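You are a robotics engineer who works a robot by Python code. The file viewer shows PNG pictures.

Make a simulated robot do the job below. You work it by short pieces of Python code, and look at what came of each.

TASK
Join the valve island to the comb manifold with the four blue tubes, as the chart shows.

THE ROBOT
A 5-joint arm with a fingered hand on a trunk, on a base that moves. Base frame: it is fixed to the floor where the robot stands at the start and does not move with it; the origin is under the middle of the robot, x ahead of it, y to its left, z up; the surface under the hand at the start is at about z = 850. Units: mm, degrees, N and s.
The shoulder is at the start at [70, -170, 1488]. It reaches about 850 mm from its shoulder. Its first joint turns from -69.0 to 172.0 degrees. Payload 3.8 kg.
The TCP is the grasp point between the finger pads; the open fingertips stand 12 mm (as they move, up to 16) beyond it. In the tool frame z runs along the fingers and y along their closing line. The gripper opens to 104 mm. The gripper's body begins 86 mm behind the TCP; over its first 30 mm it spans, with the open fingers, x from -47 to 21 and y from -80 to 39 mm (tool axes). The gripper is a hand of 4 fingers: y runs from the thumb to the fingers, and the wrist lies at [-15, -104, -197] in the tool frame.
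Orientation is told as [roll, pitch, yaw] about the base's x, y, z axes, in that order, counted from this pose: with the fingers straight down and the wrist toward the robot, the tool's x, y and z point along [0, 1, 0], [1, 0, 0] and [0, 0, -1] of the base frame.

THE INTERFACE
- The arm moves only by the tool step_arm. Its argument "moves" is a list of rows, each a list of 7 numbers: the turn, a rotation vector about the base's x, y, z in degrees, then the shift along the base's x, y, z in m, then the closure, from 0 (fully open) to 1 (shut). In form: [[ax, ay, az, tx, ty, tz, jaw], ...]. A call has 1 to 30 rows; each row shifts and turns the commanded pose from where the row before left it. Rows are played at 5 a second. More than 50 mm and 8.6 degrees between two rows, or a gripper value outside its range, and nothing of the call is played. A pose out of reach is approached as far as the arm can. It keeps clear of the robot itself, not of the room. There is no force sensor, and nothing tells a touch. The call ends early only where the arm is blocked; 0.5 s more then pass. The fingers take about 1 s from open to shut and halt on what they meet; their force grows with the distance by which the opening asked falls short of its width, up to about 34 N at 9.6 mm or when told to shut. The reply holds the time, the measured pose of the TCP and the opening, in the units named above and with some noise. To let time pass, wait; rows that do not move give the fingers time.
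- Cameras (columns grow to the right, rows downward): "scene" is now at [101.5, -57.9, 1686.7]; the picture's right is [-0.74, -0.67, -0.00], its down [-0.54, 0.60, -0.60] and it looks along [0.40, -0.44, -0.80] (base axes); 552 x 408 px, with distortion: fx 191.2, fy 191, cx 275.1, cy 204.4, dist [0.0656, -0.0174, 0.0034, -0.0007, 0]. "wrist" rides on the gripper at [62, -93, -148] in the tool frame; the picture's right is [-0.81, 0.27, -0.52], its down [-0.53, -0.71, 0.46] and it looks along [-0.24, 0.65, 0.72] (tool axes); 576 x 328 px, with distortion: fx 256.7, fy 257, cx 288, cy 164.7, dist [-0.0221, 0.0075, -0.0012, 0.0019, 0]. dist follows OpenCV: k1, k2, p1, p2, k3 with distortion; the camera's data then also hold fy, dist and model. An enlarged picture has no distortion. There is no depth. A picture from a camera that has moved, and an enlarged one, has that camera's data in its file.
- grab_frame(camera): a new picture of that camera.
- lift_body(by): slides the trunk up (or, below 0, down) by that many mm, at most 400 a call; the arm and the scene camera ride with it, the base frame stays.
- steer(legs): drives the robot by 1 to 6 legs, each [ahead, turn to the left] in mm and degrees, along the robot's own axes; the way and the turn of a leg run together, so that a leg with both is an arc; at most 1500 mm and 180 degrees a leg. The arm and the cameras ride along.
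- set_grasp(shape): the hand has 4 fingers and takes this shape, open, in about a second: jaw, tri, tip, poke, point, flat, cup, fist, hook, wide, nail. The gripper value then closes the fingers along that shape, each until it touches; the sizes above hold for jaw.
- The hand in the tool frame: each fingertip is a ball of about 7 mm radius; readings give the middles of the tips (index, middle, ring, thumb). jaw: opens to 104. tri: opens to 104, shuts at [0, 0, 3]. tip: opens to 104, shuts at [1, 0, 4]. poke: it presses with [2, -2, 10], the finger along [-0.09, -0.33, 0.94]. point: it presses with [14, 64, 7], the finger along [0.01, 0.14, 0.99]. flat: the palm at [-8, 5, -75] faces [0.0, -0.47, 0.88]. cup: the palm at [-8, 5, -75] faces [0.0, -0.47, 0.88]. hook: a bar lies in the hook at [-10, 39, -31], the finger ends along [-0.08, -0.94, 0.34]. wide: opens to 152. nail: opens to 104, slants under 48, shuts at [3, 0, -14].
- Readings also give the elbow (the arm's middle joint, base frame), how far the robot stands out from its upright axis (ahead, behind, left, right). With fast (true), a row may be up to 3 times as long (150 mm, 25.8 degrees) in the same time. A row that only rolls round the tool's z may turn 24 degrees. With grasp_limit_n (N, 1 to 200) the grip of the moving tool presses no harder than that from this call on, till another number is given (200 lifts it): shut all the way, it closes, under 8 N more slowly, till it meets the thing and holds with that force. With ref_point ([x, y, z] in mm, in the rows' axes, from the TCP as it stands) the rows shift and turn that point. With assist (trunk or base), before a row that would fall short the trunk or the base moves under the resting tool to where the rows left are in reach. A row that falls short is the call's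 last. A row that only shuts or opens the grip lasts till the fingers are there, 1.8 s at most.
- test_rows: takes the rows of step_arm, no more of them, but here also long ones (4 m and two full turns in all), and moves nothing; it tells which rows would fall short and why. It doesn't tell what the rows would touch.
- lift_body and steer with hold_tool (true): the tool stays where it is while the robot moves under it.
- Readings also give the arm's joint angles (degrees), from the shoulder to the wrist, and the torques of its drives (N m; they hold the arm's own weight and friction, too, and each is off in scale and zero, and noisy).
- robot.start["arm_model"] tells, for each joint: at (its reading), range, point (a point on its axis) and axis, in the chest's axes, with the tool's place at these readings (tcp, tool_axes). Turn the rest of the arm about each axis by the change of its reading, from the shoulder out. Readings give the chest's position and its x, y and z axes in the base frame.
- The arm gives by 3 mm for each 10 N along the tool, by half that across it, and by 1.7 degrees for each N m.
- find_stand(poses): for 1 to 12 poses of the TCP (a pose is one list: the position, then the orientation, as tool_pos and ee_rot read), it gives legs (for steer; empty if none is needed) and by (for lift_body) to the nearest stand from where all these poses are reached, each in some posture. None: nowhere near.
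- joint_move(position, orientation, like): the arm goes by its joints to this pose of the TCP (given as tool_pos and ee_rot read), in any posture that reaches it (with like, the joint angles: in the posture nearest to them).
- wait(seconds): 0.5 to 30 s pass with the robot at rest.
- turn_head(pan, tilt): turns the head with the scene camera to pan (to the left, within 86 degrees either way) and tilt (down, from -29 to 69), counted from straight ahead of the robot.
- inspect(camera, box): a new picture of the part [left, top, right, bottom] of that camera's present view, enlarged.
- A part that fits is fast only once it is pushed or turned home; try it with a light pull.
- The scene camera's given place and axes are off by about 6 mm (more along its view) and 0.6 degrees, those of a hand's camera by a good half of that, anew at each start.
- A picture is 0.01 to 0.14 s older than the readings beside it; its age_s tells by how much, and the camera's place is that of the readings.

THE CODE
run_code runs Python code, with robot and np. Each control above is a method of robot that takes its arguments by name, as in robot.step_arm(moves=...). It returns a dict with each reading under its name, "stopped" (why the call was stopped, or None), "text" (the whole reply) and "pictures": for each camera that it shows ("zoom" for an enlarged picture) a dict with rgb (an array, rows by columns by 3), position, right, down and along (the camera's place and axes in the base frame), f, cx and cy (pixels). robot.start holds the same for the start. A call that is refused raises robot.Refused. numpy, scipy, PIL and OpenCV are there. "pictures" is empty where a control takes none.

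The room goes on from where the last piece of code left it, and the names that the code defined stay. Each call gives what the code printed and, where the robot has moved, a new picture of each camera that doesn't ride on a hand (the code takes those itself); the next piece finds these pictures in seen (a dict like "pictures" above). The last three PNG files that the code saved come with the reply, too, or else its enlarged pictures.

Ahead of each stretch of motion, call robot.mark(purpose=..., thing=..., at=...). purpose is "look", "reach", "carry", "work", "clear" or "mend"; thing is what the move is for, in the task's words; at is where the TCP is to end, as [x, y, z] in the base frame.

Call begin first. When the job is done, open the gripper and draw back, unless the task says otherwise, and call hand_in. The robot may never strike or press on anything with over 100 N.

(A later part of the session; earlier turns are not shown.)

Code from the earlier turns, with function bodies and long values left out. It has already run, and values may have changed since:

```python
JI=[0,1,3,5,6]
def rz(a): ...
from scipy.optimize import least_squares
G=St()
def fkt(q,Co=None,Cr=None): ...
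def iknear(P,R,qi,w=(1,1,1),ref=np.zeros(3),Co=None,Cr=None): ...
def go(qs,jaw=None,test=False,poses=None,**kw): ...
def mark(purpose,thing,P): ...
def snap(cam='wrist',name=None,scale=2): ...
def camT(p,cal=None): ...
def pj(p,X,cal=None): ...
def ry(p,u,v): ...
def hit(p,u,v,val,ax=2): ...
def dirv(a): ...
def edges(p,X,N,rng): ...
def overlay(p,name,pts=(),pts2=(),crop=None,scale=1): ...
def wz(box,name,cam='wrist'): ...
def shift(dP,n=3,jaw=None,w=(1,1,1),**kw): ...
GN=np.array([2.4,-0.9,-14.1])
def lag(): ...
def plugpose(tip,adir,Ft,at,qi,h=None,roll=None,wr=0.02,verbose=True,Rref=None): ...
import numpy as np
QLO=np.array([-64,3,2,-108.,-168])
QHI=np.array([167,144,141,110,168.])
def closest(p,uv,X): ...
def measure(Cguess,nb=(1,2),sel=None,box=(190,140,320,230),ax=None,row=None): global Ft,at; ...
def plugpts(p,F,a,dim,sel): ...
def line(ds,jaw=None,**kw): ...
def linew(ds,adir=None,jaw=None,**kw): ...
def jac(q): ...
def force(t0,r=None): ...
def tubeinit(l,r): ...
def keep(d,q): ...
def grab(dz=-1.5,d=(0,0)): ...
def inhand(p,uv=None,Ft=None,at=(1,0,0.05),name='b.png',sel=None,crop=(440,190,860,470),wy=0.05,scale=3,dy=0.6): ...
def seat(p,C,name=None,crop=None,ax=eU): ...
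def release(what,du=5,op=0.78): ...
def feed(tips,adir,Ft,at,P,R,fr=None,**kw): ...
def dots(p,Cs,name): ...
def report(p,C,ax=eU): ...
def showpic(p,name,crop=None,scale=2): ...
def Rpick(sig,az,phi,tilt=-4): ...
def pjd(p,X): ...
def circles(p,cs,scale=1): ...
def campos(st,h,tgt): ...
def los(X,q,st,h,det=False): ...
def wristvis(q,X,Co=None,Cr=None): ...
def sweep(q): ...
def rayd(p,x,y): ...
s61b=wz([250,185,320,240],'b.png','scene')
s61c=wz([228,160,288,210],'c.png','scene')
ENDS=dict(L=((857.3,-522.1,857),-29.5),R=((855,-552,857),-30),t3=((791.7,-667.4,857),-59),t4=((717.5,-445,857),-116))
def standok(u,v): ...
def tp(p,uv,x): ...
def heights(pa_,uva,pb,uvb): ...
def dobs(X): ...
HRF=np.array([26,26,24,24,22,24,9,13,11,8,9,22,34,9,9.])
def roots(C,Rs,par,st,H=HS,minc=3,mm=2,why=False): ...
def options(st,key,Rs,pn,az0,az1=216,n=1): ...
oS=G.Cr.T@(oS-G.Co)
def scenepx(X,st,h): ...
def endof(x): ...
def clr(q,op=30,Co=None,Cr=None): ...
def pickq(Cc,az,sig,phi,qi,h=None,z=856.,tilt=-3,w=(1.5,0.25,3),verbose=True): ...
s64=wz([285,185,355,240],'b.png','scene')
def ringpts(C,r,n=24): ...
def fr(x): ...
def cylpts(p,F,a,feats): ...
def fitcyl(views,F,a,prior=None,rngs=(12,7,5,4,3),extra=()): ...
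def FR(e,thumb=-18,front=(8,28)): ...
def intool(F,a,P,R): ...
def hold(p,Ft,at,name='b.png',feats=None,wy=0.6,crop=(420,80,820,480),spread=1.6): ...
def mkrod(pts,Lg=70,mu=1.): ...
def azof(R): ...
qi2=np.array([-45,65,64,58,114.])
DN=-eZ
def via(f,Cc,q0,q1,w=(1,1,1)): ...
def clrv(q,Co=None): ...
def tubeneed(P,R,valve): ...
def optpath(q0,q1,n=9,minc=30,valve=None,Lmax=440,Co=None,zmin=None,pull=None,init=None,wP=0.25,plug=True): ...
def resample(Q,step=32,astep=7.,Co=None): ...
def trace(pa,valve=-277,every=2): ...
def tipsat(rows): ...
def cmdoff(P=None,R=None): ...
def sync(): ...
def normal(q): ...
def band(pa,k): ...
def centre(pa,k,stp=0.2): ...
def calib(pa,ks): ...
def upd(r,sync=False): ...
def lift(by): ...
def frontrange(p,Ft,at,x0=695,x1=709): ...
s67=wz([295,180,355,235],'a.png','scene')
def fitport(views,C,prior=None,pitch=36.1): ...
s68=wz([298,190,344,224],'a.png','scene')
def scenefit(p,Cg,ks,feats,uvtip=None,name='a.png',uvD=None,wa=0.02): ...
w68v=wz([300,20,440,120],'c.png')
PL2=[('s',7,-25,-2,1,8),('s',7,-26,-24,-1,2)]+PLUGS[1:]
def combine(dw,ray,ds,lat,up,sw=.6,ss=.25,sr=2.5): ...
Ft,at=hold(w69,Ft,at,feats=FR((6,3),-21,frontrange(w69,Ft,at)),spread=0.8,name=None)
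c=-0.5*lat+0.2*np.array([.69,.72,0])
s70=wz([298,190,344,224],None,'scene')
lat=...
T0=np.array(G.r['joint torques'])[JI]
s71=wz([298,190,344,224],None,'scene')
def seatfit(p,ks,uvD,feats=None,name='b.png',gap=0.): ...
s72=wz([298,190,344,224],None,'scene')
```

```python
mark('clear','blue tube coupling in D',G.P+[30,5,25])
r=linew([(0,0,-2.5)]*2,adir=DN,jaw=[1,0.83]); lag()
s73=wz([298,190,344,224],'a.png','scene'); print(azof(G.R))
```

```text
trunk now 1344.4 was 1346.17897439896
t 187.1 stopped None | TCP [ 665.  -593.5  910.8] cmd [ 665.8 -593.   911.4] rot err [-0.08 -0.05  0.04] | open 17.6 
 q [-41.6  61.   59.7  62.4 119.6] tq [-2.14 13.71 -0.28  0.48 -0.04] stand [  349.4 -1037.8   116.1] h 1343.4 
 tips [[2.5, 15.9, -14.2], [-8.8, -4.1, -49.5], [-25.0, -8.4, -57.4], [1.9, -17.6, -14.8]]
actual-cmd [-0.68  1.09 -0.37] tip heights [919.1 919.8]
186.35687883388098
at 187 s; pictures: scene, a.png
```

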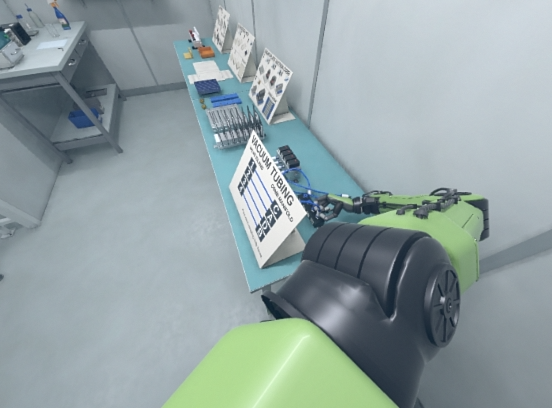

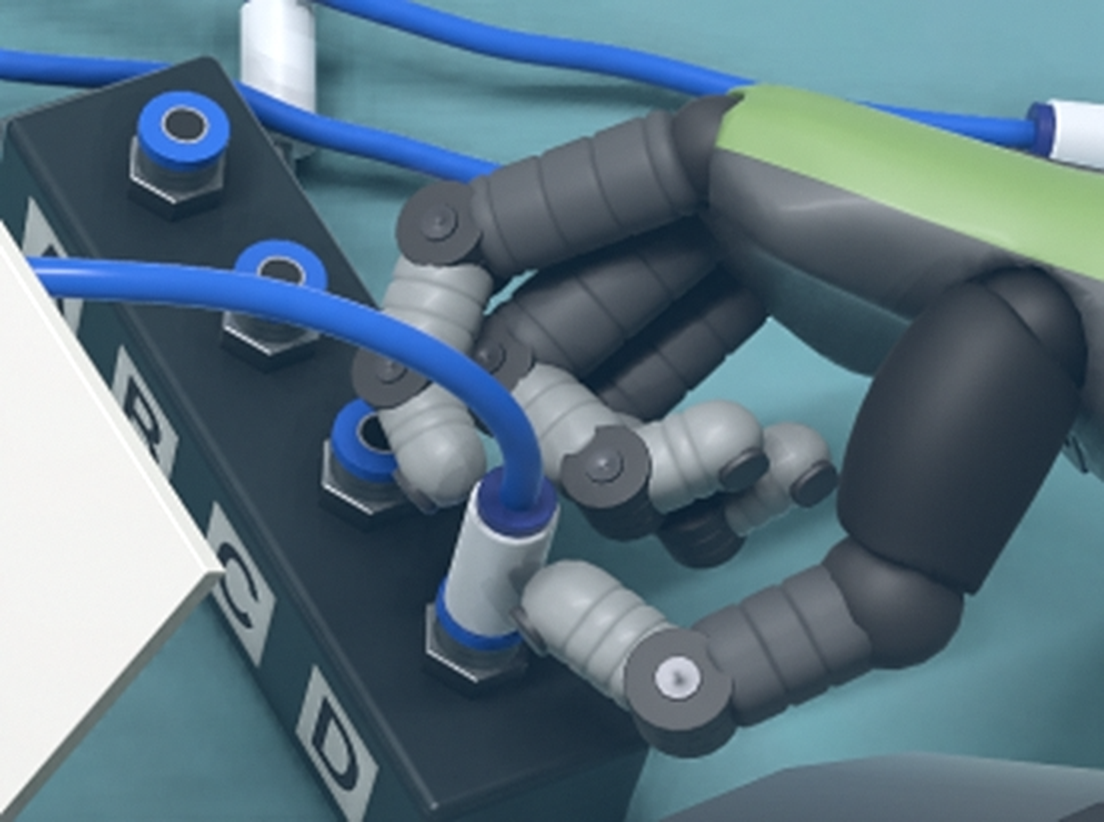

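```python
D0=hit(s73,487,601,904); print(D0)
for z_ in (929,932,935):
    X=hit(s73,678,677,z_)-D0; print(z_,X.round(1),np.hypot(*X[:2]).round(1),np.degrees(np.arctan2(X[1],X[0])).round(1))
print('cap radius',np.linalg.norm(hit(s73,730,680,932)-hit(s73,626,674,932))/2)
PLG=[]
_dobs1=dobs
def dobs(X):
    d=_dobs1(X)
    for c in PLG: d[...,7]=np.minimum(d[...,7],np.minimum(np.hypot(np.maximum(np.linalg.norm(X[...,:2]-c[:2],axis=-1)-7,0),np.maximum(X[...,2]-935,0)),np.hypot(np.maximum(np.linalg.norm(X[...,:2]-c[:2],axis=-1)-3,0),np.maximum(X[...,2]-960,0))))
    return d
PORT={k:np.array([675.5,-592.5+36.1*i,902.]) for i,k in enumerate('DCBA')}; PLG.append(PORT['D'])
HRF[11]=17
for k in ('L','R','t4'): ENDS[k]=(np.array(ENDS[k][0])+[3,0,0],ENDS[k][1])
st=(*G.Co[:2],np.degrees(np.arctan2(G.Cr[1,0],G.Cr[0,0])))
for h in (1400,1370,1345,1320,1300):
    print(h,end=' '); pickq(ENDS['L'][0],-29.5,-1,28,np.array([-19,53,73,-58,61.]),h=h)
for ph in (22,28):
  at_=np.array([-np.cos(np.radians(ph)),0,np.sin(np.radians(ph))]); Ft_=GN+at_*17
  for h in (1320,1300,1280,1260,1240):
    Co=G.Co.copy(); Co[2]=h; q=plugpose(PORT['C']+[0,0,-13.5],DN,Ft_,at_,qi2,h=h,verbose=False); q2=plugpose(PORT['C']+[0,0,3],DN,Ft_,at_,qi2,h=h,verbose=False); print(ph,h,q.round(0),round(azof(fkt(q,Co)[1]),1),round(azof(fkt(q2,Co)[1]),1),np.round(clr(q,10,Co)))
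```

```text
[ 672.21 -592.41  904.  ]
929 [  8.5 -36.2  25. ] 37.1 -76.8
932 [  6.9 -37.6  28. ] 38.2 -79.6
935 [  5.3 -39.   31. ] 39.4 -82.2
cap radius 7.981558310035805
1400 q [-17.   50.1  63.4 -50.2  60.3] miss 0.0 tilt,phi,yaw [-3.1 29.4 -0. ] clear [19.1 25.   4. ]
1370 q [-19.2  52.8  70.  -59.1  59.5] miss 0.0 tilt,phi,yaw [-3.3 34.6 -0. ] clear [14.8 23.   7. ]
1345 q [-20.4  54.9  74.5 -65.9  58.2] miss 0.0 tilt,phi,yaw [-3.4 39.  -0. ] clear [ 3.1 23.   7. ]
1320 q [-21.1  57.   78.4 -72.3  56.5] miss 0.0 tilt,phi,yaw [-3.5 43.4 -0. ] clear [-8.6 23.   7. ]
1300 q [-21.6  58.6  81.1 -77.   54.9] miss 0.0 tilt,phi,yaw [-3.5 46.8 -0. ] clear [-16.4  23.    7. ]
22 1320 [-36.  61.  57.  65. 124.] 184.1 187.7 [-8. 20.  7.]
22 1300 [-37.  65.  57.  68. 125.] 188.5 192.2 [-5. 20.  7.]
22 1280 [-39.  68.  57.  72. 126.] 193.0 196.7 [-2. 20.  7.]
22 1260 [-39.  71.  57.  76. 126.] 197.5 201.1 [ 1. 20.  7.]
22 1240 [-40.  74.  57.  79. 127.] 201.9 205.6 [ 3. 20.  7.]
28 1320 [-40.  65.  60.  61. 121.] 187.3 191.2 [-6. 20.  7.]
28 1300 [-41.  69.  60.  65. 122.] 192.1 196.0 [-3. 20.  7.]
28 1280 [-42.  72.  60.  69. 122.] 196.9 200.8 [-0. 20.  7.]
28 1260 [-43.  75.  59.  73. 122.] 201.6 205.6 [ 3. 20.  7.]
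28 1240 [-44.  79.  59.  78. 122.] 206.4 210.4 [ 6. 20.  7.]
at 187 s; pictures: none, as the robot has not moved
```

```python
G.hfix=1345.; G.Co[2]=G.hfix
b=dirv(azof(G.R)+180)
r=linew([b*6+[0,0,.5],b*16+[0,0,3],b*26+[0,0,8],b*31+[0,0,12]],adir=G.R@at,jaw=0.8)
mark('reach','blue tube from valve 1, free end',(865,-528,885))
lift(58)
aL=dirv(-29.5); CL=ENDS['L'][0]-aL*10
qp=pickq(CL,-29.5,-1,28,np.array([-19,53,73,-58,61.]),z=898); qc=iknear(G.P,G.R,G.q)[0]
Ft=GN.copy()
Q=optpath(qc,qp,n=7,minc=28); pa=resample(Q,36,7.5); print(len(pa)); trace(pa); go(pa,test=True)
```

```text
t 188.8 stopped None | TCP [ 694.7 -590.6  924.4] cmd [ 696.6 -589.5  923.4] rot err [ 0.33 -0.22 -0.17] | open 19.1 
 q [-40.4  61.9  52.7  68.4 120.7] tq [-1.74 14.96 -0.39  0.49 -0.03] stand [  349.5 -1037.    116.1] h 1345.0 
 tips [[2.2, 16.7, -13.5], [-8.8, -3.9, -46.3], [-25.1, -7.1, -56.4], [1.7, -17.5, -16.0]]
resync [-0.91 -1.39  0.88]
t 190.1 stopped None | TCP [ 695.9 -590.   981.3] cmd [ 695.7 -590.9  982.3] rot err [0.29 0.18 0.02] | open 19.1 
 q [-40.4  62.1  52.5  69.  120.9] tq [-1.1  15.68 -0.8   0.52 -0.02] stand [  349.3 -1036.1   116.1] h 1403.0 
 tips [[2.2, 16.7, -13.5], [-8.8, -3.9, -46.3], [-25.1, -7.1, -56.4], [1.7, -17.5, -16.0]]
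q [-18.7  53.1  72.3 -62.2  58.7] miss 0.0 tilt,phi,yaw [-3.3 35.4 -0. ] clear [32.5 23.   7. ]
18
[ 709. -586.  987.] az 23 el -88 [-41.  62.  53.  67. 120.] W [ 888. -672. 1060.] [29. 11.  3.] 424
[ 726. -559.  965.] az 15 el -76 [-41.  64.  55.  55. 114.] W [ 881. -659. 1067.] [36. 11.  3.] 393
[ 746. -529.  942.] az 12 el -61 [-40.  65.  58.  40. 106.] W [ 867. -645. 1071.] [50. 11.  3.] 359
[ 768. -504.  924.] az 8 el -47 [-39.  65.  62.  24.  98.] W [ 847. -632. 1072.] [70. 11.  3.] 332
[ 791. -485.  912.] az 4 el -33 [-37.  65.  66.   6.  90.] W [ 822. -620. 1071.] [83. 22.  4.] 314
[ 813. -475.  905.] az -3 el -20 [-34.  63.  70. -12.  81.] W [ 793. -609. 1068.] [57. 23.  7.] 309
[ 832. -479.  903.] az -11 el -8 [-29.  60.  73. -31.  73.] W [ 762. -597. 1063.] [36. 23.  7.] 317
[ 846. -497.  900.] az -21 el 3 [-24.  56.  73. -50.  64.] W [ 733. -583. 1056.] [29. 23.  7.] 333
[ 852. -515.  898.] az -27 el 9 [-19.  53.  72. -61.  59.] W [ 718. -571. 1052.] [32. 23.  7.] 348
[ 852. -517.  898.] az -28 el 10 [-19.  53.  72. -62.  59.] W [ 716. -569. 1051.] [32. 23.  7.] 349
[ 7.3 23.8] every row is in reach
fingertips at the last pose, as now bent (base frame): [[590.0, -804.0, 898.0], [565.0, -809.0, 931.0], [566.0, -818.0, 948.0], [561.0, -824.0, 898.0]]
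at 190 s; pictures: scene
```

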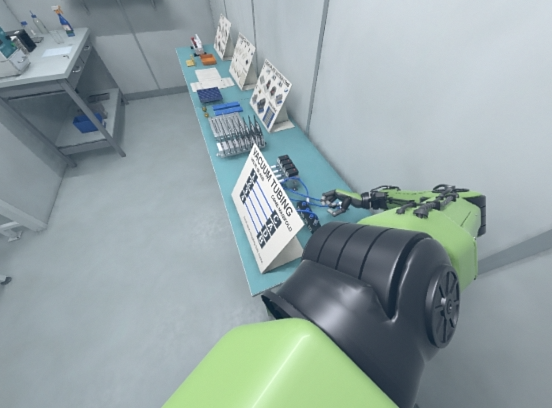

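```python
r=go(pa,jaw=0.8)
w74=wz([160,130,310,280],'c.png'); snap('wrist','a.png')
```

```text
t 194.0 stopped None | TCP [ 860.8 -521.5  888.6] cmd [ 861.1 -520.9  888. ] rot err [-0.11 -0.04  0.29] | open 19.2 
 q [-19.   53.3  72.4 -61.8  58.6] tq [ 3.51 16.66  2.27 -0.19 -0.03] stand [  349.9 -1037.    116.1] h 1403.0 
 tips [[2.2, 16.7, -13.5], [-8.8, -3.9, -46.3], [-25.1, -7.1, -56.4], [1.7, -17.5, -16.0]]
at 194 s; pictures: scene, c.png, a.png
```

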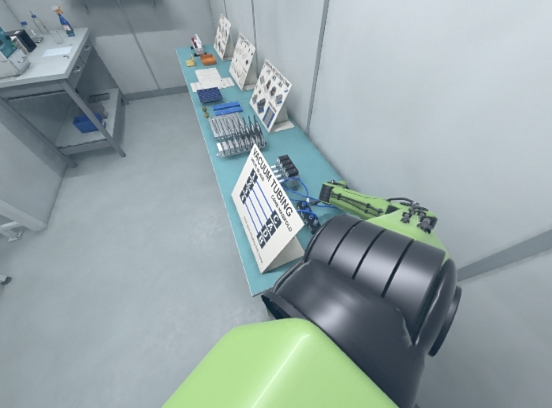

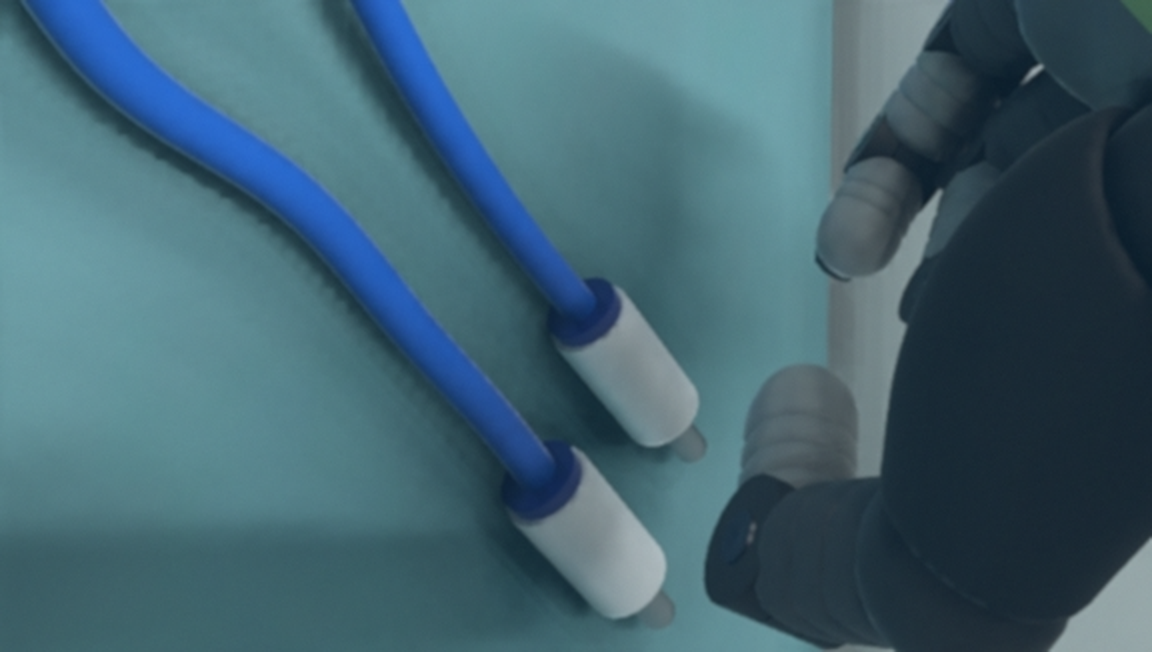

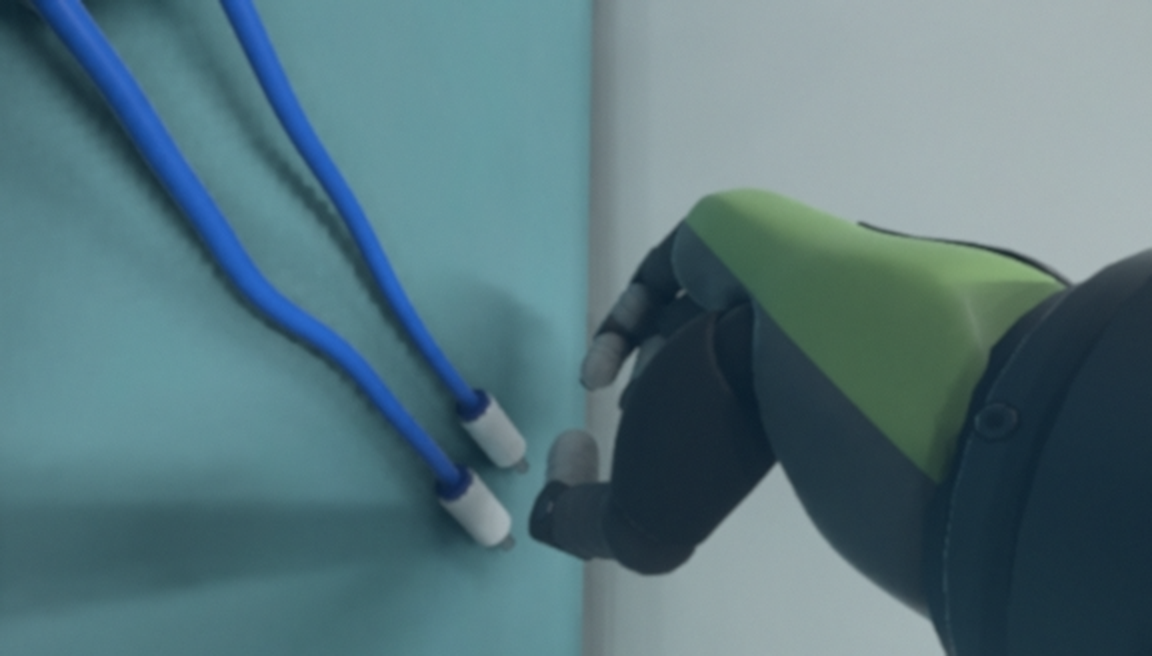

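```python
FT=[('s',7,-26,-2,1,10),('s',7,-26,-2,-1,10),('c',6,-28,-60,60,10),('c',6,-31,100,130,3),('c',6,-31,230,260,3),('c',7,0,35,70,3),('c',7,0,-70,-35,3)]
def lying(p,uvrear,az,feats=FT,z=858.,el=0.02):
    Fg=hit(p,*uvrear,z)+dirv(az)*30; o,A=camT(p); best=None
    for dx,dy in [(0,0),(1,0),(-1,0),(0,1),(0,-1)]:
        F,a,e,ov,md=fitcyl([(p,feats)],Fg+(A[:,0]*dx+A[:,1]*dy)*1.2,dirv(az),prior=lambda F,a,e:[a[2]/el,(F[2]-z)/2],rngs=(10,6,4,3))
        sc=np.mean(np.log(edges(p,*cylpts(p,F,a,feats),1.5)[2]))-2*np.mean(np.minimum(np.linalg.norm(ov[0][0]-ov[0][1],axis=1),2))
        if best is None or sc>best[0]: best=(sc,F,a,ov,md)
    sc,F,a,ov,md=best; off=p['state']['P']-G.P; azz=np.degrees(np.arctan2(a[1],a[0]))
    print('face',F.round(1),'az %.1f el %.1f'%(azz,np.degrees(np.arcsin(a[2]))),'fit',round(md,2),'| in commanded frame',(F-off).round(1)); return F-off,a,azz,ov[0]
FL_,aL,azL,o1=lying(w74,(585,310),-29.5); FR_,aR,azR,o2=lying(w74,(538,478),-30)
overlay(w74,'b.png',np.vstack([o1[0],o2[0]]),np.vstack([o1[1],o2[1]]),crop=(440,240,780,650),scale=2)
nL=dirv(azL+90); print('R face rel. L face: along %.1f across %.1f'%((FR_-FL_)@dirv(azL),(FR_-FL_)@nL))
```

```text
face [ 870.1 -529.7  858.6] az -29.1 el -0.1 fit 0.1 | in commanded frame [ 869.5 -528.7  857.7]
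face [ 862.4 -557.1  858.4] az -31.5 el -0.2 fit 0.05 | in commanded frame [ 861.8 -556.1  857.5]
R face rel. L face: along 6.6 across -27.7
at 194 s; pictures: b.png
```

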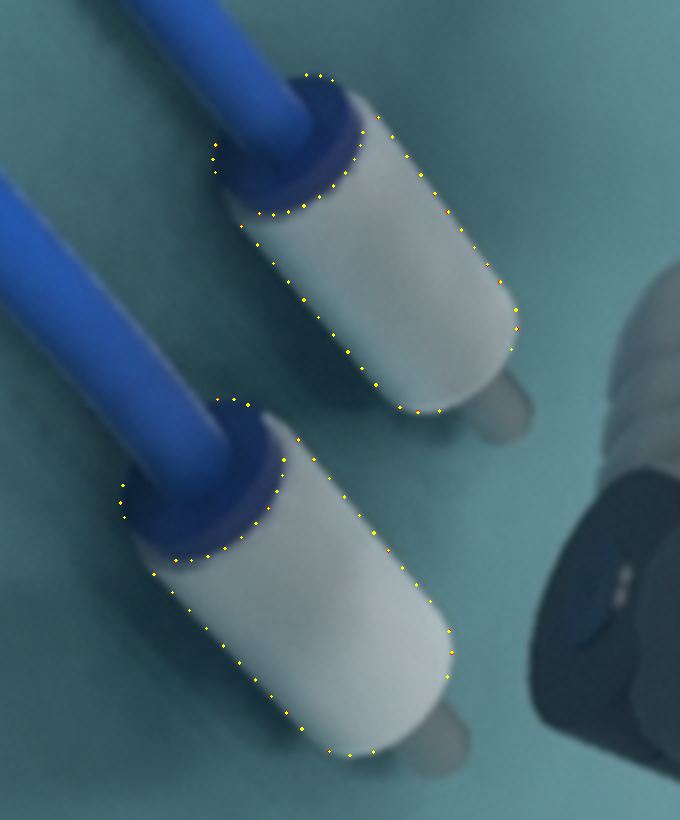

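```python
aL=dirv(azL); C0_=FL_-aL*25-nL*0.5
qs=[]; q=G.q
for dn,z_,tl in [(0,887,-1),(0,876,2),(0,868,4),(1,864.3,5),(5,863.8,5),(11,863,5),(17,862.5,5),(23,862.3,5),(29,862.2,5),(34,862.2,5),(37,862.2,5)]:
    q=pickq(C0_+nL*dn+aL*dn*0.08,azL,-1,28,q,z=z_,tilt=tl,verbose=dn in (1,37)); qs.append(q)
print([np.round(clr(q,20)[0]) for q in qs]); P,R=fkt(qs[3])[:2]; print((P+np.array(G.r['fingertips'])@R.T).round(1))
mark('work','free sleeve of the tube from valve 1, away from its neighbour',fkt(qs[-1])[0]); go(qs,test=True)
```

```text
q [ -8.   47.3  60.  -60.3  43.8] miss 0.0 tilt,phi,yaw [ 4.7 38.8  0. ] clear [19.6 25.   4. ]
q [  2.   46.7  45.6 -52.   37.5] miss 0.0 tilt,phi,yaw [ 4.8 37.2  0. ] clear [17.9 25.   4. ]
[np.float64(32.0), np.float64(34.0), np.float64(24.0), np.float64(20.0), np.float64(19.0), np.float64(18.0), np.float64(18.0), np.float64(18.0), np.float64(18.0), np.float64(18.0), np.float64(18.0)]
[[ 857.  -501.1  862.5]
 [ 837.8 -510.9  896.5]
 [ 842.5 -515.5  914.8]
 [ 839.4 -530.2  867.6]]
[ 3.4 11.8] every row is in reach
fingertips at the last pose, as now bent (base frame): [[617.0, -782.0, 860.0], [595.0, -783.0, 896.0], [598.0, -790.0, 913.0], [589.0, -802.0, 865.0]]
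at 194 s; pictures: scene
```

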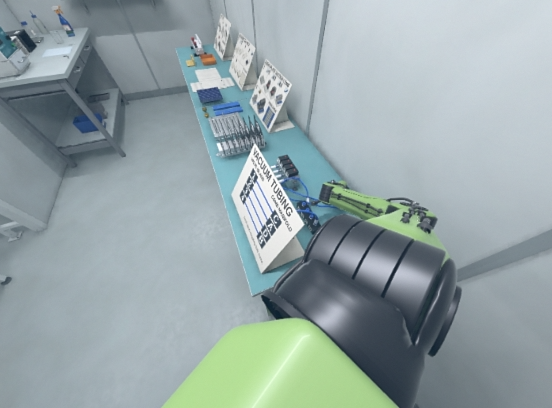

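```python
T0=np.array(G.r['joint torques'])[JI]
r=go(qs); lag(); force(T0)
w75=wz([190,150,340,300],'c.png')
```

```text
t 196.7 stopped None | TCP [ 877.5 -491.5  852.4] cmd [ 877.2 -491.1  852.4] rot err [-0.21  0.    0.16] | open 20.3 
 q [  2.7  46.7  44.5 -51.2  36.7] tq [ 5.74 18.71  3.   -0.02  0.05] stand [  349.9 -1037.    116.1] h 1403.0 
 tips [[2.2, 16.7, -13.5], [-8.8, -3.9, -46.3], [-25.1, -7.1, -56.4], [2.6, -19.4, -14.9]]
actual-cmd [1.88 1.23 0.4 ] tip heights [860.7 864.6]
hand pushes with [-1.4  1.4  4. ] N; rest [ 0.45  0.28 -0.58 -0.14  0.06]
at 197 s; pictures: scene, c.png
```

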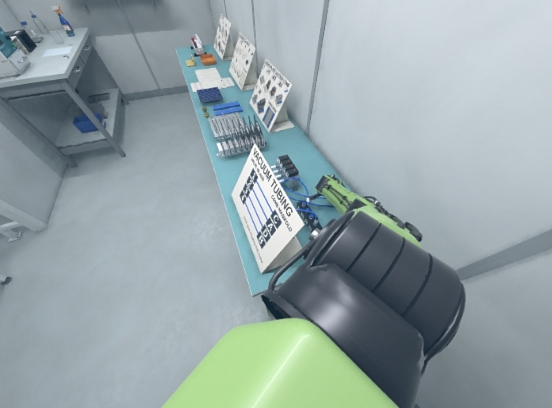

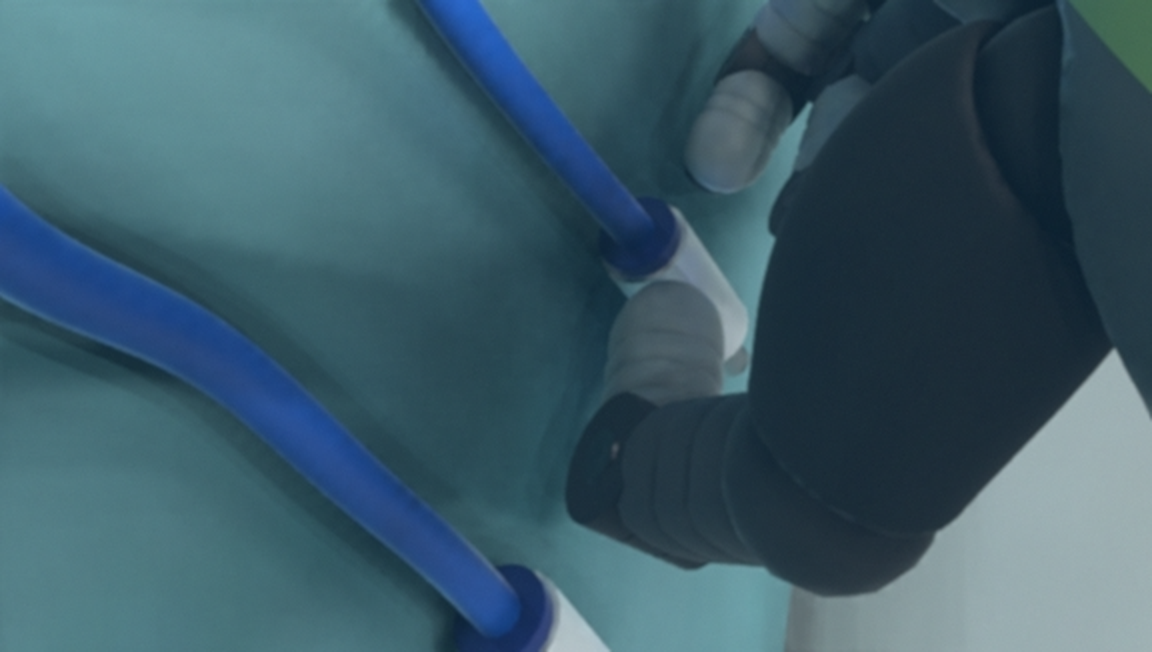

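```python
FT2=[('s',7,-26.5,-24.5,1,3),('s',7,-26,-2,-1,12),('c',6,-28,-60,50,10),('c',6,-31,100,130,3),('c',6,-31,230,260,3),('c',7,0,-70,-10,5)]
FL_,aL,azL,o1=lying(w75,(640,235),-31,FT2,z=858.)
overlay(w75,'b.png',*o1,crop=(540,150,800,410),scale=3)
off=w75['state']['P']-G.P; Rr=hit(w75,505,612,858)-off; print('R rear',Rr,'across',(Rr-FL_)@dirv(azL+90),'along',(Rr-FL_)@dirv(azL)); intool(FL_,aL,G.P,G.R)
```

```text
face [ 886.5 -497.6  858.3] az -22.6 el -0.4 fit 0.1 | in commanded frame [ 884.6 -498.8  857.8]
R rear [ 840.   -536.64  857.55] across -52.087124620555976 along -26.587041535880417
face [-11.26  -3.52   2.05] axis [-0.793, 0.113, 0.598] phi 37.0 | grip 20.2 behind face; side -5.8 depth beyond usual 4.6
at 197 s; pictures: b.png
```

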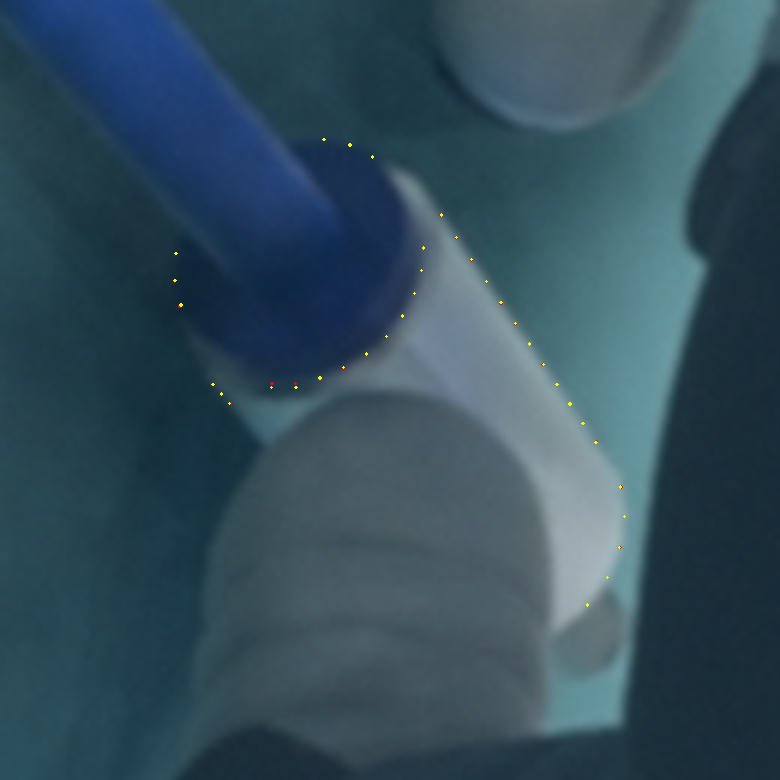

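```python
Cc=FL_-dirv(azL)*16.5+dirv(azL+90)*0.5
c0=G.P+G.R@GN
q1=pickq(c0+(Cc-c0)*0.6,azL-4,-1,28,G.q,z=861.5,tilt=2); q2=pickq(Cc,azL-1.5,-1,28,q1,z=858.8,tilt=-1); q3=pickq(Cc,azL-1,-1,28,q2,z=856.2,tilt=-3)
mark('reach','blue tube from valve 1, free end',fkt(q3)[0]); T0=np.array(G.r['joint torques'])[JI]
r=go([q1,q2,q3,q3]); lag(); force(T0)
w76=wz([220,160,350,260],'c.png')
Ft,at=hold(w76,G.R.T@(FL_-G.P),G.R.T@aL,feats=FR((6,3),-20,(8,28)),wy=5)
```

```text
q [ -3.7  47.8  50.7 -49.2  42.6] miss 0.0 tilt,phi,yaw [ 1.8 35.2  0. ] clear [19.8 25.   4. ]
q [ -8.7  48.9  53.8 -44.3  47.9] miss 0.0 tilt,phi,yaw [-1.1 32.   0. ] clear [20. 25.  4.]
q [-10.8  49.4  54.4 -40.7  51.7] miss 0.0 tilt,phi,yaw [-3.  29.1 -0. ] clear [19.4 25.   4. ]
t 198.5 stopped None | TCP [ 878.9 -493.6  847.6] cmd [ 878.4 -494.2  845.1] rot err [-0.1  -0.38  0.32] | open 21.1 
 q [-10.4  49.5  53.8 -40.1  51. ] tq [ 3.83 13.98  1.85  0.26  0.07] stand [  348.4 -1037.6   116.1] h 1403.0 
 tips [[3.1, 18.1, -13.9], [-8.8, -3.9, -46.3], [-25.1, -7.1, -56.4], [0.9, -17.7, -17.3]]
actual-cmd [0.68 1.59 2.25] tip heights [858.9 861. ]
hand pushes with [  2.2   2.2 -12. ] N; rest [-0.18 -0.01  0.12  0.08 -0.03]
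fit 0.11 mid of tips 0.8 face [-12.53  -1.47  -5.68] axis [-0.866, 0.046, 0.499] phi 29.9 | grip 17.1 behind face; side -2.3 depth beyond usual -0.1
at 199 s; pictures: scene, c.png, b.png
```

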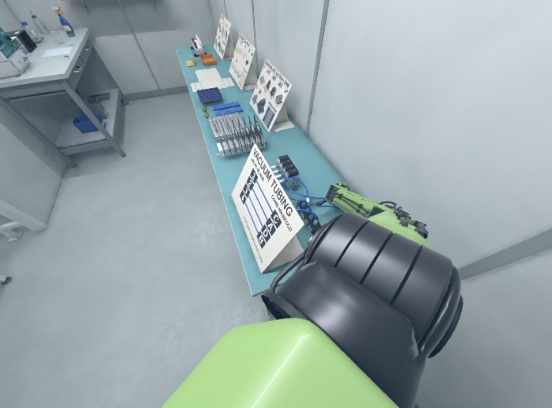

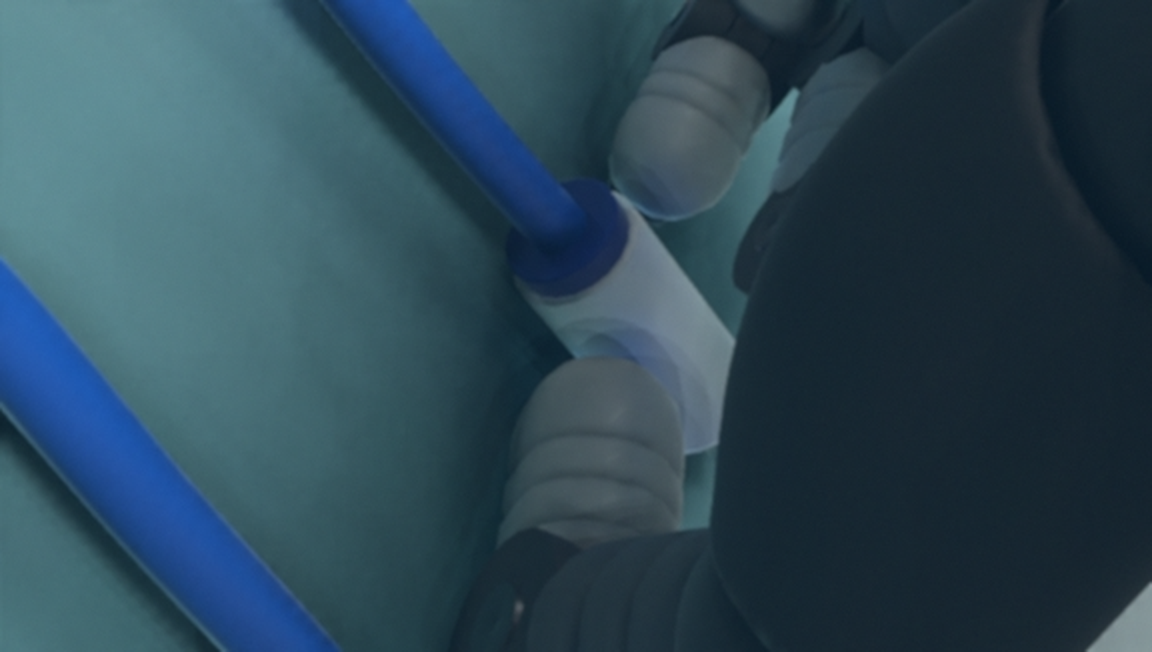

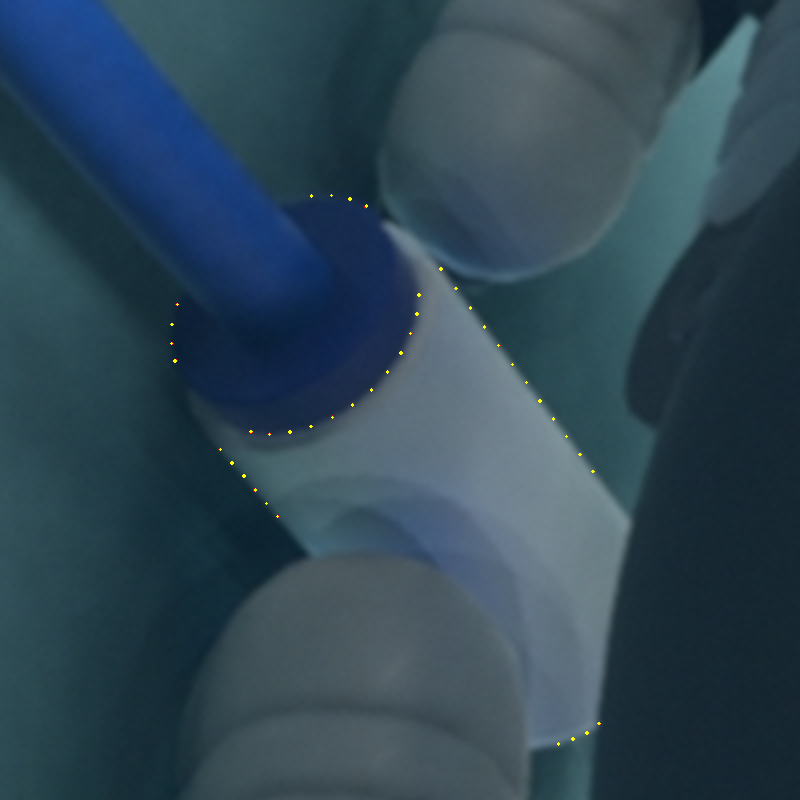

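```python
grab(0.2)
mark('carry','blue tube from valve 1, free end',G.P+[-6,3,26])
r=shift([-6,3,26],3,w=(1,.3,1)); lag()
w77=wz([220,160,350,260],'c.png')
Ft,at=hold(w77,Ft+[1,0.5,1],at)
```

```text
t 199.6 stopped None | TCP [ 878.4 -493.1  847.3] cmd [ 878.4 -494.2  845.3] rot err [ 0.02 -0.31  0.33] | open 11.9 
 q [-10.3  49.6  53.8 -40.   51.1] tq [ 1.81 14.39  1.32  0.07  0.01] stand [  348.7 -1037.2   116.1] h 1403.0 
 tips [[2.7, 11.7, -13.1], [-9.2, -4.2, -47.8], [-25.1, -7.1, -56.4], [1.8, -15.5, -15.4]]
actual-cmd [0.39 2.38 2.91] tip heights [859.  859.9]
t 200.7 stopped None | TCP [ 872.5 -488.2  873. ] cmd [ 872.4 -491.2  871.3] rot err [ 0.19 -0.02  0.34] | open 9.4 
 q [-13.6  52.   62.  -47.9  52.7] tq [ 4.35 17.53  1.86 -0.02 -0.02] stand [  350.  -1036.5   116.1] h 1403.0 
 tips [[3.0, 10.6, -12.8], [-8.3, -2.9, -55.0], [-25.6, -5.3, -61.6], [3.2, -14.5, -14.7]]
actual-cmd [0.49 2.44 2.03] tip heights [883.2 883.2]
fit 0.11 mid of tips -1.4 face [-12.19  -0.94  -4.86] axis [-0.871, 0.005, 0.491] phi 29.4 | grip 17.2 behind face; side -1.0 depth beyond usual 0.9
at 201 s; pictures: scene, c.png, b.png
```

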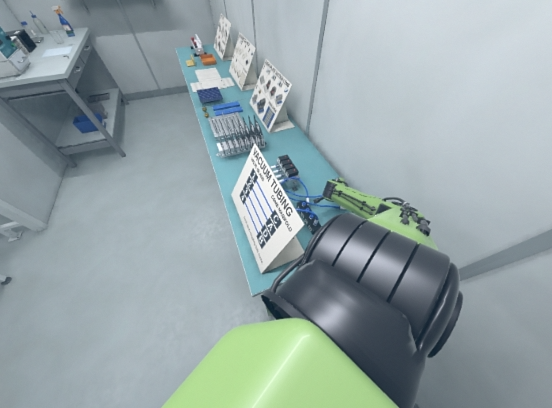

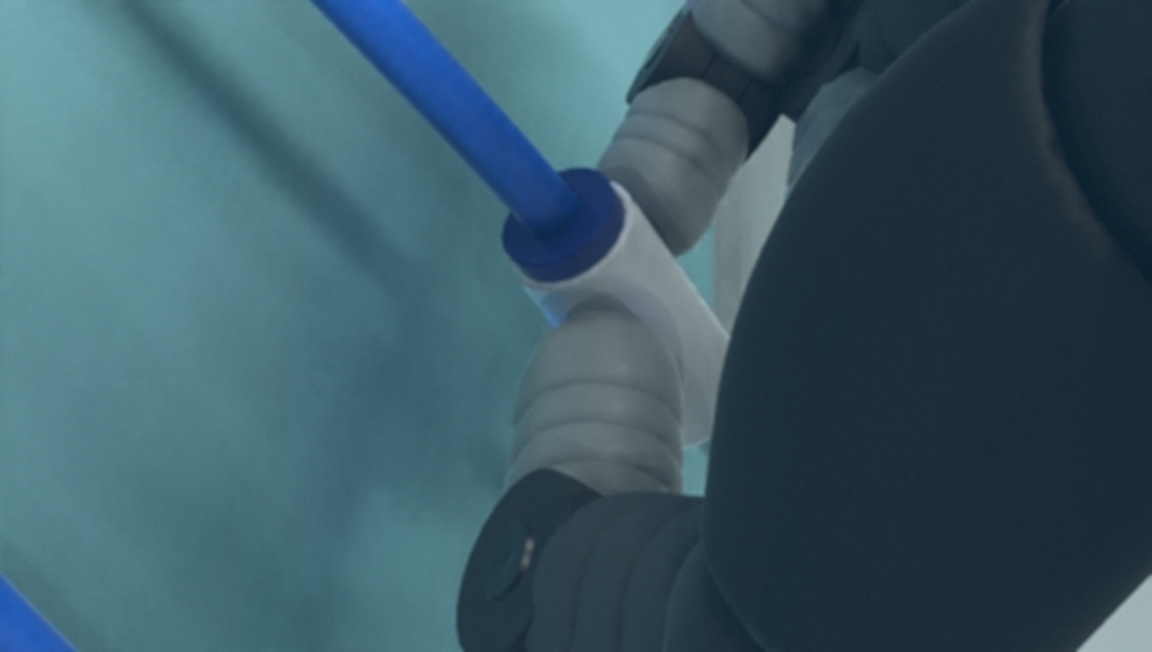

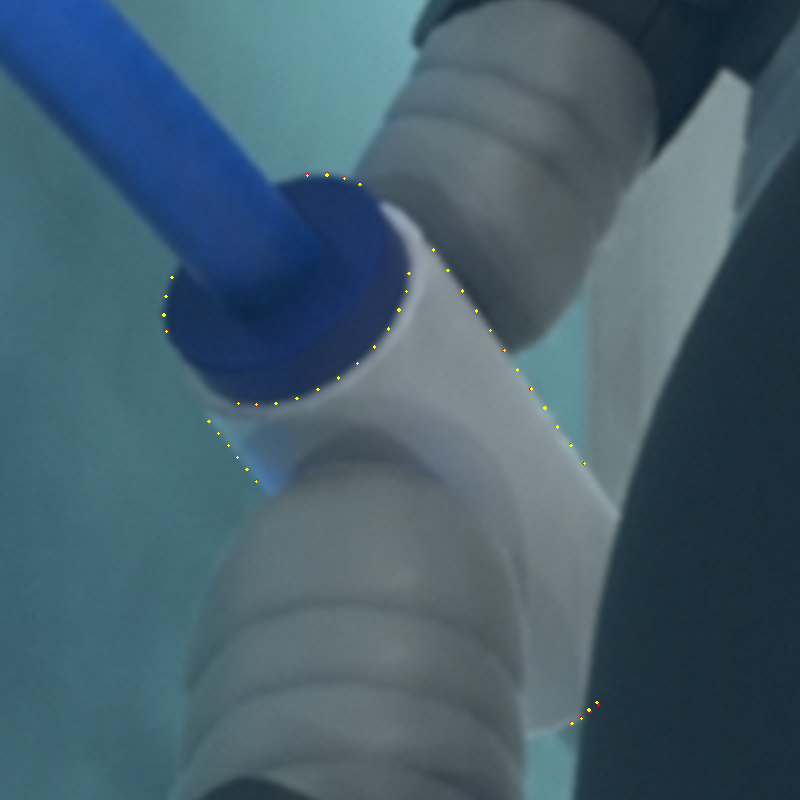

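```python
at24=np.array([-np.cos(np.radians(25)),0.01,np.sin(np.radians(25))]); Ft24=GN+at24*17.5+[0,0,1.3]
for h in (1250,1235,1220):
    Co=G.Co.copy(); Co[2]=h
    for z_ in (-13.5,3,16):
        q=plugpose(PORT['C']+[0,0,z_],DN,Ft24,at24,np.array([-42,78,58,78,124.]),h=h,verbose=False); P,R=fkt(q,Co)[:2]; print(h,z_,q.round(0),round(azof(R),1),np.round(clr(q,10,Co)),round(tubeneed(P,R,-204.5)),los(PORT['C']+[0,0,3],q,(*G.Co[:2],116.2),h,True)[0].min(),los(PORT['C']+[0,0,3],q,(*G.Co[:2],116.2),h,True)[1].round(1))
hC=1236
for v_ in (-500,-515,-530):
    qe=plugpose(np.array([672,v_,902+30]),DN,Ft24,at24,q,h=hC); P,R=fkt(qe)[:2]; print(v_,azof(R),tubeneed(P,R,-204.5))
```

```text
1250 -13.5 [-42.  75.  58.  77. 125.] 202.1 [ 4. 20.  7.] 419 1.0 2.9
1250 3 [-42.  78.  57.  80. 125.] 205.8 [ 7. 20.  7.] 424 1.0 2.9
1250 16 [-43.  80.  57.  83. 125.] 208.8 [13. 20.  7.] 427 1.0 2.9
1235 -13.5 [-42.  78.  57.  80. 125.] 205.5 [ 7. 20.  7.] 419 1.0 2.4
1235 3 [-43.  80.  57.  83. 125.] 209.3 [ 9. 20.  7.] 423 1.0 2.4
1235 16 [-43.  82.  56.  86. 125.] 212.2 [15. 20.  7.] 427 1.0 2.4
1220 -13.5 [-43.  80.  57.  83. 125.] 208.9 [ 9. 20.  7.] 419 1.0 2.1
1220 3 [-43.  83.  56.  86. 125.] 212.7 [11. 20.  7.] 423 1.0 2.1
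1220 16 [-44.  84.  56.  89. 125.] 215.6 [17. 20.  7.] 427 1.0 2.1
q [-35.7  81.1  55.3  77.4 133.5] miss 0.0 rel [  0.6  65.  158.8] clear [44.7 26.   7. ]
-500 201.44410885793883 484.80090087249766
q [-37.6  81.8  55.4  80.4 131.4] miss 0.0 rel [  0.6  65.  155.2] clear [37.2 20.   7. ]
-515 205.09194486269905 494.0983472887308
q [-39.7  82.7  55.7  83.3 129.2] miss 0.0 rel [  0.6  65.  151.5] clear [26.5 20.   7. ]
-530 208.809767903932 503.7343250068266
at 201 s; pictures: none, as the robot has not moved
```

```python
def trian(obs):
    A=np.zeros((3,3)); b=np.zeros(3)
    for p,uv in obs: o,d=ry(p,*uv); M=np.eye(3)-np.outer(d,d); A+=M; b+=M@o
    X=np.linalg.solve(A,b); return X,[np.linalg.norm(pj(p,X)-uv).round(1) for p,uv in obs]
CK,e_=trian([(s61b,(343,630)),(s67,(235,745)),(s68,(222,580)),(s64,(308,677))]); print(CK,e_)
CK2=hit(s68,0,232,CK[2]); print(CK2)
def chartgap(X,st,h):
    o=np.array([st[0],st[1],h+1])+rz(st[2])@oS; X=np.array(X)-[3.3,0,-2]; n=np.cross(CK-o,CK2-o); n/=np.linalg.norm(n); n*=np.sign(n[0])
    n2=np.cross(CK-o,np.array([379,-703,850])-o); n2/=np.linalg.norm(n2); n2*=-np.sign(n2[1])
    return round(max((X-o)@n,(X-o)@n2),1)
for st_ in [(349,-1037,116.2),(349,-1037,122),(349,-1037,128),(410,-1037,120),(450,-1037,124)]:
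    for h in (1345,1280,1240,1200,1160): print(st_,h,[chartgap(PORT[k],st_,h) for k in 'DCBA'])
```

```text
[ 544.26 -686.7  1115.19] [np.float64(2.2), np.float64(0.9), np.float64(3.2), np.float64(2.8)]
[ 542.4  -633.37 1115.19]
(349, -1037, 116.2) 1345 [np.float64(35.4), np.float64(33.7), np.float64(34.9), np.float64(36.0)]
(349, -1037, 116.2) 1280 [np.float64(44.6), np.float64(17.5), np.float64(18.6), np.float64(19.7)]
(349, -1037, 116.2) 1240 [np.float64(50.8), np.float64(21.8), np.float64(6.0), np.float64(7.1)]
(349, -1037, 116.2) 1200 [np.float64(57.6), np.float64(29.3), np.float64(0.9), np.float64(-8.1)]
(349, -1037, 116.2) 1160 [np.float64(65.0), np.float64(37.4), np.float64(9.7), np.float64(-17.9)]
(349, -1037, 122) 1345 [np.float64(32.2), np.float64(28.0), np.float64(29.2), np.float64(30.3)]
(349, -1037, 122) 1280 [np.float64(41.0), np.float64(11.2), np.float64(12.3), np.float64(13.4)]
(349, -1037, 122) 1240 [np.float64(47.0), np.float64(17.6), np.float64(-0.7), np.float64(0.4)]
(349, -1037, 122) 1200 [np.float64(53.5), np.float64(24.7), np.float64(-4.0), np.float64(-15.2)]
(349, -1037, 122) 1160 [np.float64(60.6), np.float64(32.5), np.float64(4.4), np.float64(-23.6)]
(349, -1037, 128) 1345 [np.float64(29.5), np.float64(22.2), np.float64(23.4), np.float64(24.5)]
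(349, -1037, 128) 1280 [np.float64(37.9), np.float64(7.9), np.float64(5.9), np.float64(6.9)]
(349, -1037, 128) 1240 [np.float64(43.7), np.float64(14.1), np.float64(-7.5), np.float64(-6.4)]
(349, -1037, 128) 1200 [np.float64(49.9), np.float64(20.9), np.float64(-8.2), np.float64(-22.2)]
(349, -1037, 128) 1160 [np.float64(56.7), np.float64(28.3), np.float64(-0.1), np.float64(-28.5)]
(410, -1037, 120) 1345 [np.float64(59.1), np.float64(60.3), np.float64(61.5), np.float64(62.7)]
(410, -1037, 120) 1280 [np.float64(60.8), np.float64(47.6), np.float64(48.7), np.float64(49.9)]
(410, -1037, 120) 1240 [np.float64(68.3), np.float64(41.0), np.float64(38.6), np.float64(39.7)]
(410, -1037, 120) 1200 [np.float64(76.4), np.float64(50.0), np.float64(26.0), np.float64(27.1)]
(410, -1037, 120) 1160 [np.float64(85.3), np.float64(59.8), np.float64(34.3), np.float64(11.1)]
(450, -1037, 124) 1345 [np.float64(75.5), np.float64(76.8), np.float64(78.0), np.float64(79.2)]
(450, -1037, 124) 1280 [np.float64(72.0), np.float64(66.7), np.float64(67.9), np.float64(69.1)]
(450, -1037, 124) 1240 [np.float64(80.3), np.float64(58.5), np.float64(59.7), np.float64(60.9)]
(450, -1037, 124) 1200 [np.float64(89.3), np.float64(64.3), np.float64(49.4), np.float64(50.6)]
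(450, -1037, 124) 1160 [np.float64(99.1), np.float64(75.2), np.float64(51.4), np.float64(37.2)]
at 201 s; pictures: none, as the robot has not moved
```

```python
Ftr,atr=Ft.copy(),at.copy(); Ft,at=Ft24,at24
Clo=G.Co.copy(); Clo[2]=hC; qc=iknear(G.P,G.R,G.q)[0]
qe=plugpose(PORT['C']+[0,3,22],DN,Ft,at,np.array([-43,82,56,86,125.]),h=hC)
Wq=np.array([1.3,1.3,1,.6,.6])
def midpost(q0,q1,Co0,Co1,valve,Lmax,minc=35,zlow=935):
    def f(q):
        P0,R0=fkt(q,Co0)[:2]; c,cp,P1,R1=clrv(q,Co1); c0=clrv(q,Co0)[0]
        return np.r_[(q-q0)*Wq*0.7,(q-q1)*Wq,max(tubeneed(P0,R0,valve)-Lmax,0)*5,np.maximum(minc-c,0)*5,np.maximum(minc-c0,0)*5,np.maximum(minc+10-cp,0)*5,max(zlow-(P1+R1@GN)[2],0)*5,(P1-fkt(q1,Co1)[0])*.15]
    return least_squares(f,(q0+q1)/2,bounds=(QLO+2,QHI-2)).x
qm=midpost(qc,qe,G.Co,Clo,-204.5,450)
Q1=optpath(qc,qm,n=6,valve=-204.5,Lmax=455); Q2=optpath(qm,qe,n=5,Co=Clo,valve=-204.5,Lmax=455)
pa1=resample(Q1,30,6.8); trace(pa1,-204.5); Cs_=G.Co.copy(); G.Co=Clo; pa2=resample(Q2,28,6.5); trace(pa2,-204.5); G.Co=Cs_
```

```text
q [-43.   82.8  56.1  86.2 125.4] miss 0.0 rel [  0.6  65.  147.7] clear [15.8 20.   7. ]
[ 862. -484.  884.] az -22 el 6 [-14.  52.  63. -47.  54.] W [ 744. -560. 1042.] [46. 23.  7.] 403
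[ 853. -456.  901.] az -14 el 0 [-18.  56.  64. -35.  59.] W [ 759. -565. 1056.] [50. 23.  7.] 379
[ 836. -431.  922.] az -5 el -7 [-22.  60.  65. -21.  65.] W [ 780. -568. 1072.] [65. 23.  7.] 354
[ 814. -413.  946.] az 5 el -16 [-25.  64.  64.  -5.  72.] W [ 802. -567. 1091.] [89. 23.  7.] 338
[ 788. -405.  975.] az 15 el -24 [-28.  68.  62.  10.  79.] W [ 823. -562. 1112.] [89. 21.  5.] 334
[ 761. -404. 1009.] az 25 el -34 [-29.  71.  60.  25.  87.] W [ 841. -553. 1135.] [76. 11.  3.] 346
[ 733. -410. 1048.] az 37 el -43 [-30.  75.  58.  40.  95.] W [ 854. -541. 1162.] [63. 11.  3.] 374
[ 708. -421. 1087.] az 48 el -51 [-30.  78.  56.  52. 102.] W [ 861. -527. 1187.] [56. 11.  3.] 413
[ 699. -427. 1102.] az 53 el -54 [-30.  80.  56.  57. 104.] W [ 862. -522. 1197.] [55. 11.  3.] 429
[ 699. -427. 1102.] az 53 el -54 [-30.  80.  56.  57. 104.] W [ 862. -522. 1197.] [55. 11.  3.] 429
[ 697. -429.  940.] az 54 el -55 [-30.  80.  55.  59. 105.] W [ 863. -520. 1033.] [36. 20.  7.] 333
[ 687. -452.  969.] az 64 el -61 [-32.  83.  54.  70. 110.] W [ 870. -511. 1056.] [47. 11.  3.] 365
[ 679. -485.  986.] az 74 el -70 [-34.  85.  53.  80. 116.] W [ 873. -509. 1064.] [44. 11.  3.] 397
[ 675. -523.  978.] az 81 el -82 [-39.  85.  55.  86. 122.] W [ 875. -523. 1046.] [39. 20.  7.] 416
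[ 676. -549.  958.] az 82 el -89 [-43.  83.  56.  86. 125.] W [ 878. -544. 1021.] [17. 20.  7.] 426
[ 676. -553.  956.] az 130 el -90 [-43.  83.  56.  86. 125.] W [ 878. -547. 1018.] [16. 20.  7.] 427
at 201 s; pictures: none, as the robot has not moved
```

```python
archW=[(570,480),(610,440),(660,372),(720,300),(780,255),(850,228),(925,218),(1000,240),(1055,280),(1090,340),(1112,430),(1135,520),(1140,630)]
archS=[(440,595),(462,535),(485,475),(525,435),(590,405),(660,396),(725,410),(775,455),(825,515),(862,575),(880,640)]
def curve3(pa_,uva,pb,uvb,zs=np.arange(850,1010,0.5)):
    uvb=np.array(uvb,float); sb=np.linspace(0,len(uvb)-1,300); B=np.stack([np.interp(sb,np.arange(len(uvb)),uvb[:,i]) for i in (0,1)],1); out=[]
    for uv in uva:
        X=np.array([hit(pa_,*uv,z_) for z_ in zs]); d=np.linalg.norm(pj(pb,X)[:,None]-B[None],axis=2).min(1); ks=[k for k in range(1,len(d)-1) if d[k]<=d[k-1] and d[k]<d[k+1] and d[k]<12]; print(uv,[(X[k].round(0).tolist(),round(d[k])) for k in ks])
curve3(s61c,archS,w68v,archW)
```

```text
(440, 595) []
(462, 535) [([619.0, -335.0, 888.0], 1)]
(485, 475) [([633.0, -327.0, 902.0], 2)]
(525, 435) [([648.0, -328.0, 915.0], 1)]
(590, 405) [([668.0, -337.0, 926.0], 1)]
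(660, 396) [([703.0, -315.0, 890.0], 1), ([687.0, -350.0, 933.0], 1)]
(725, 410) [([710.0, -351.0, 914.0], 1), ([699.0, -373.0, 942.0], 1)]
(775, 455) [([719.0, -369.0, 905.0], 1), ([695.0, -413.0, 962.0], 1)]
(825, 515) [([726.0, -388.0, 890.0], 1), ([693.0, -448.0, 971.0], 0)]
(862, 575) [([691.0, -473.0, 971.0], 1)]
(880, 640) []
at 201 s; pictures: none, as the robot has not moved
```

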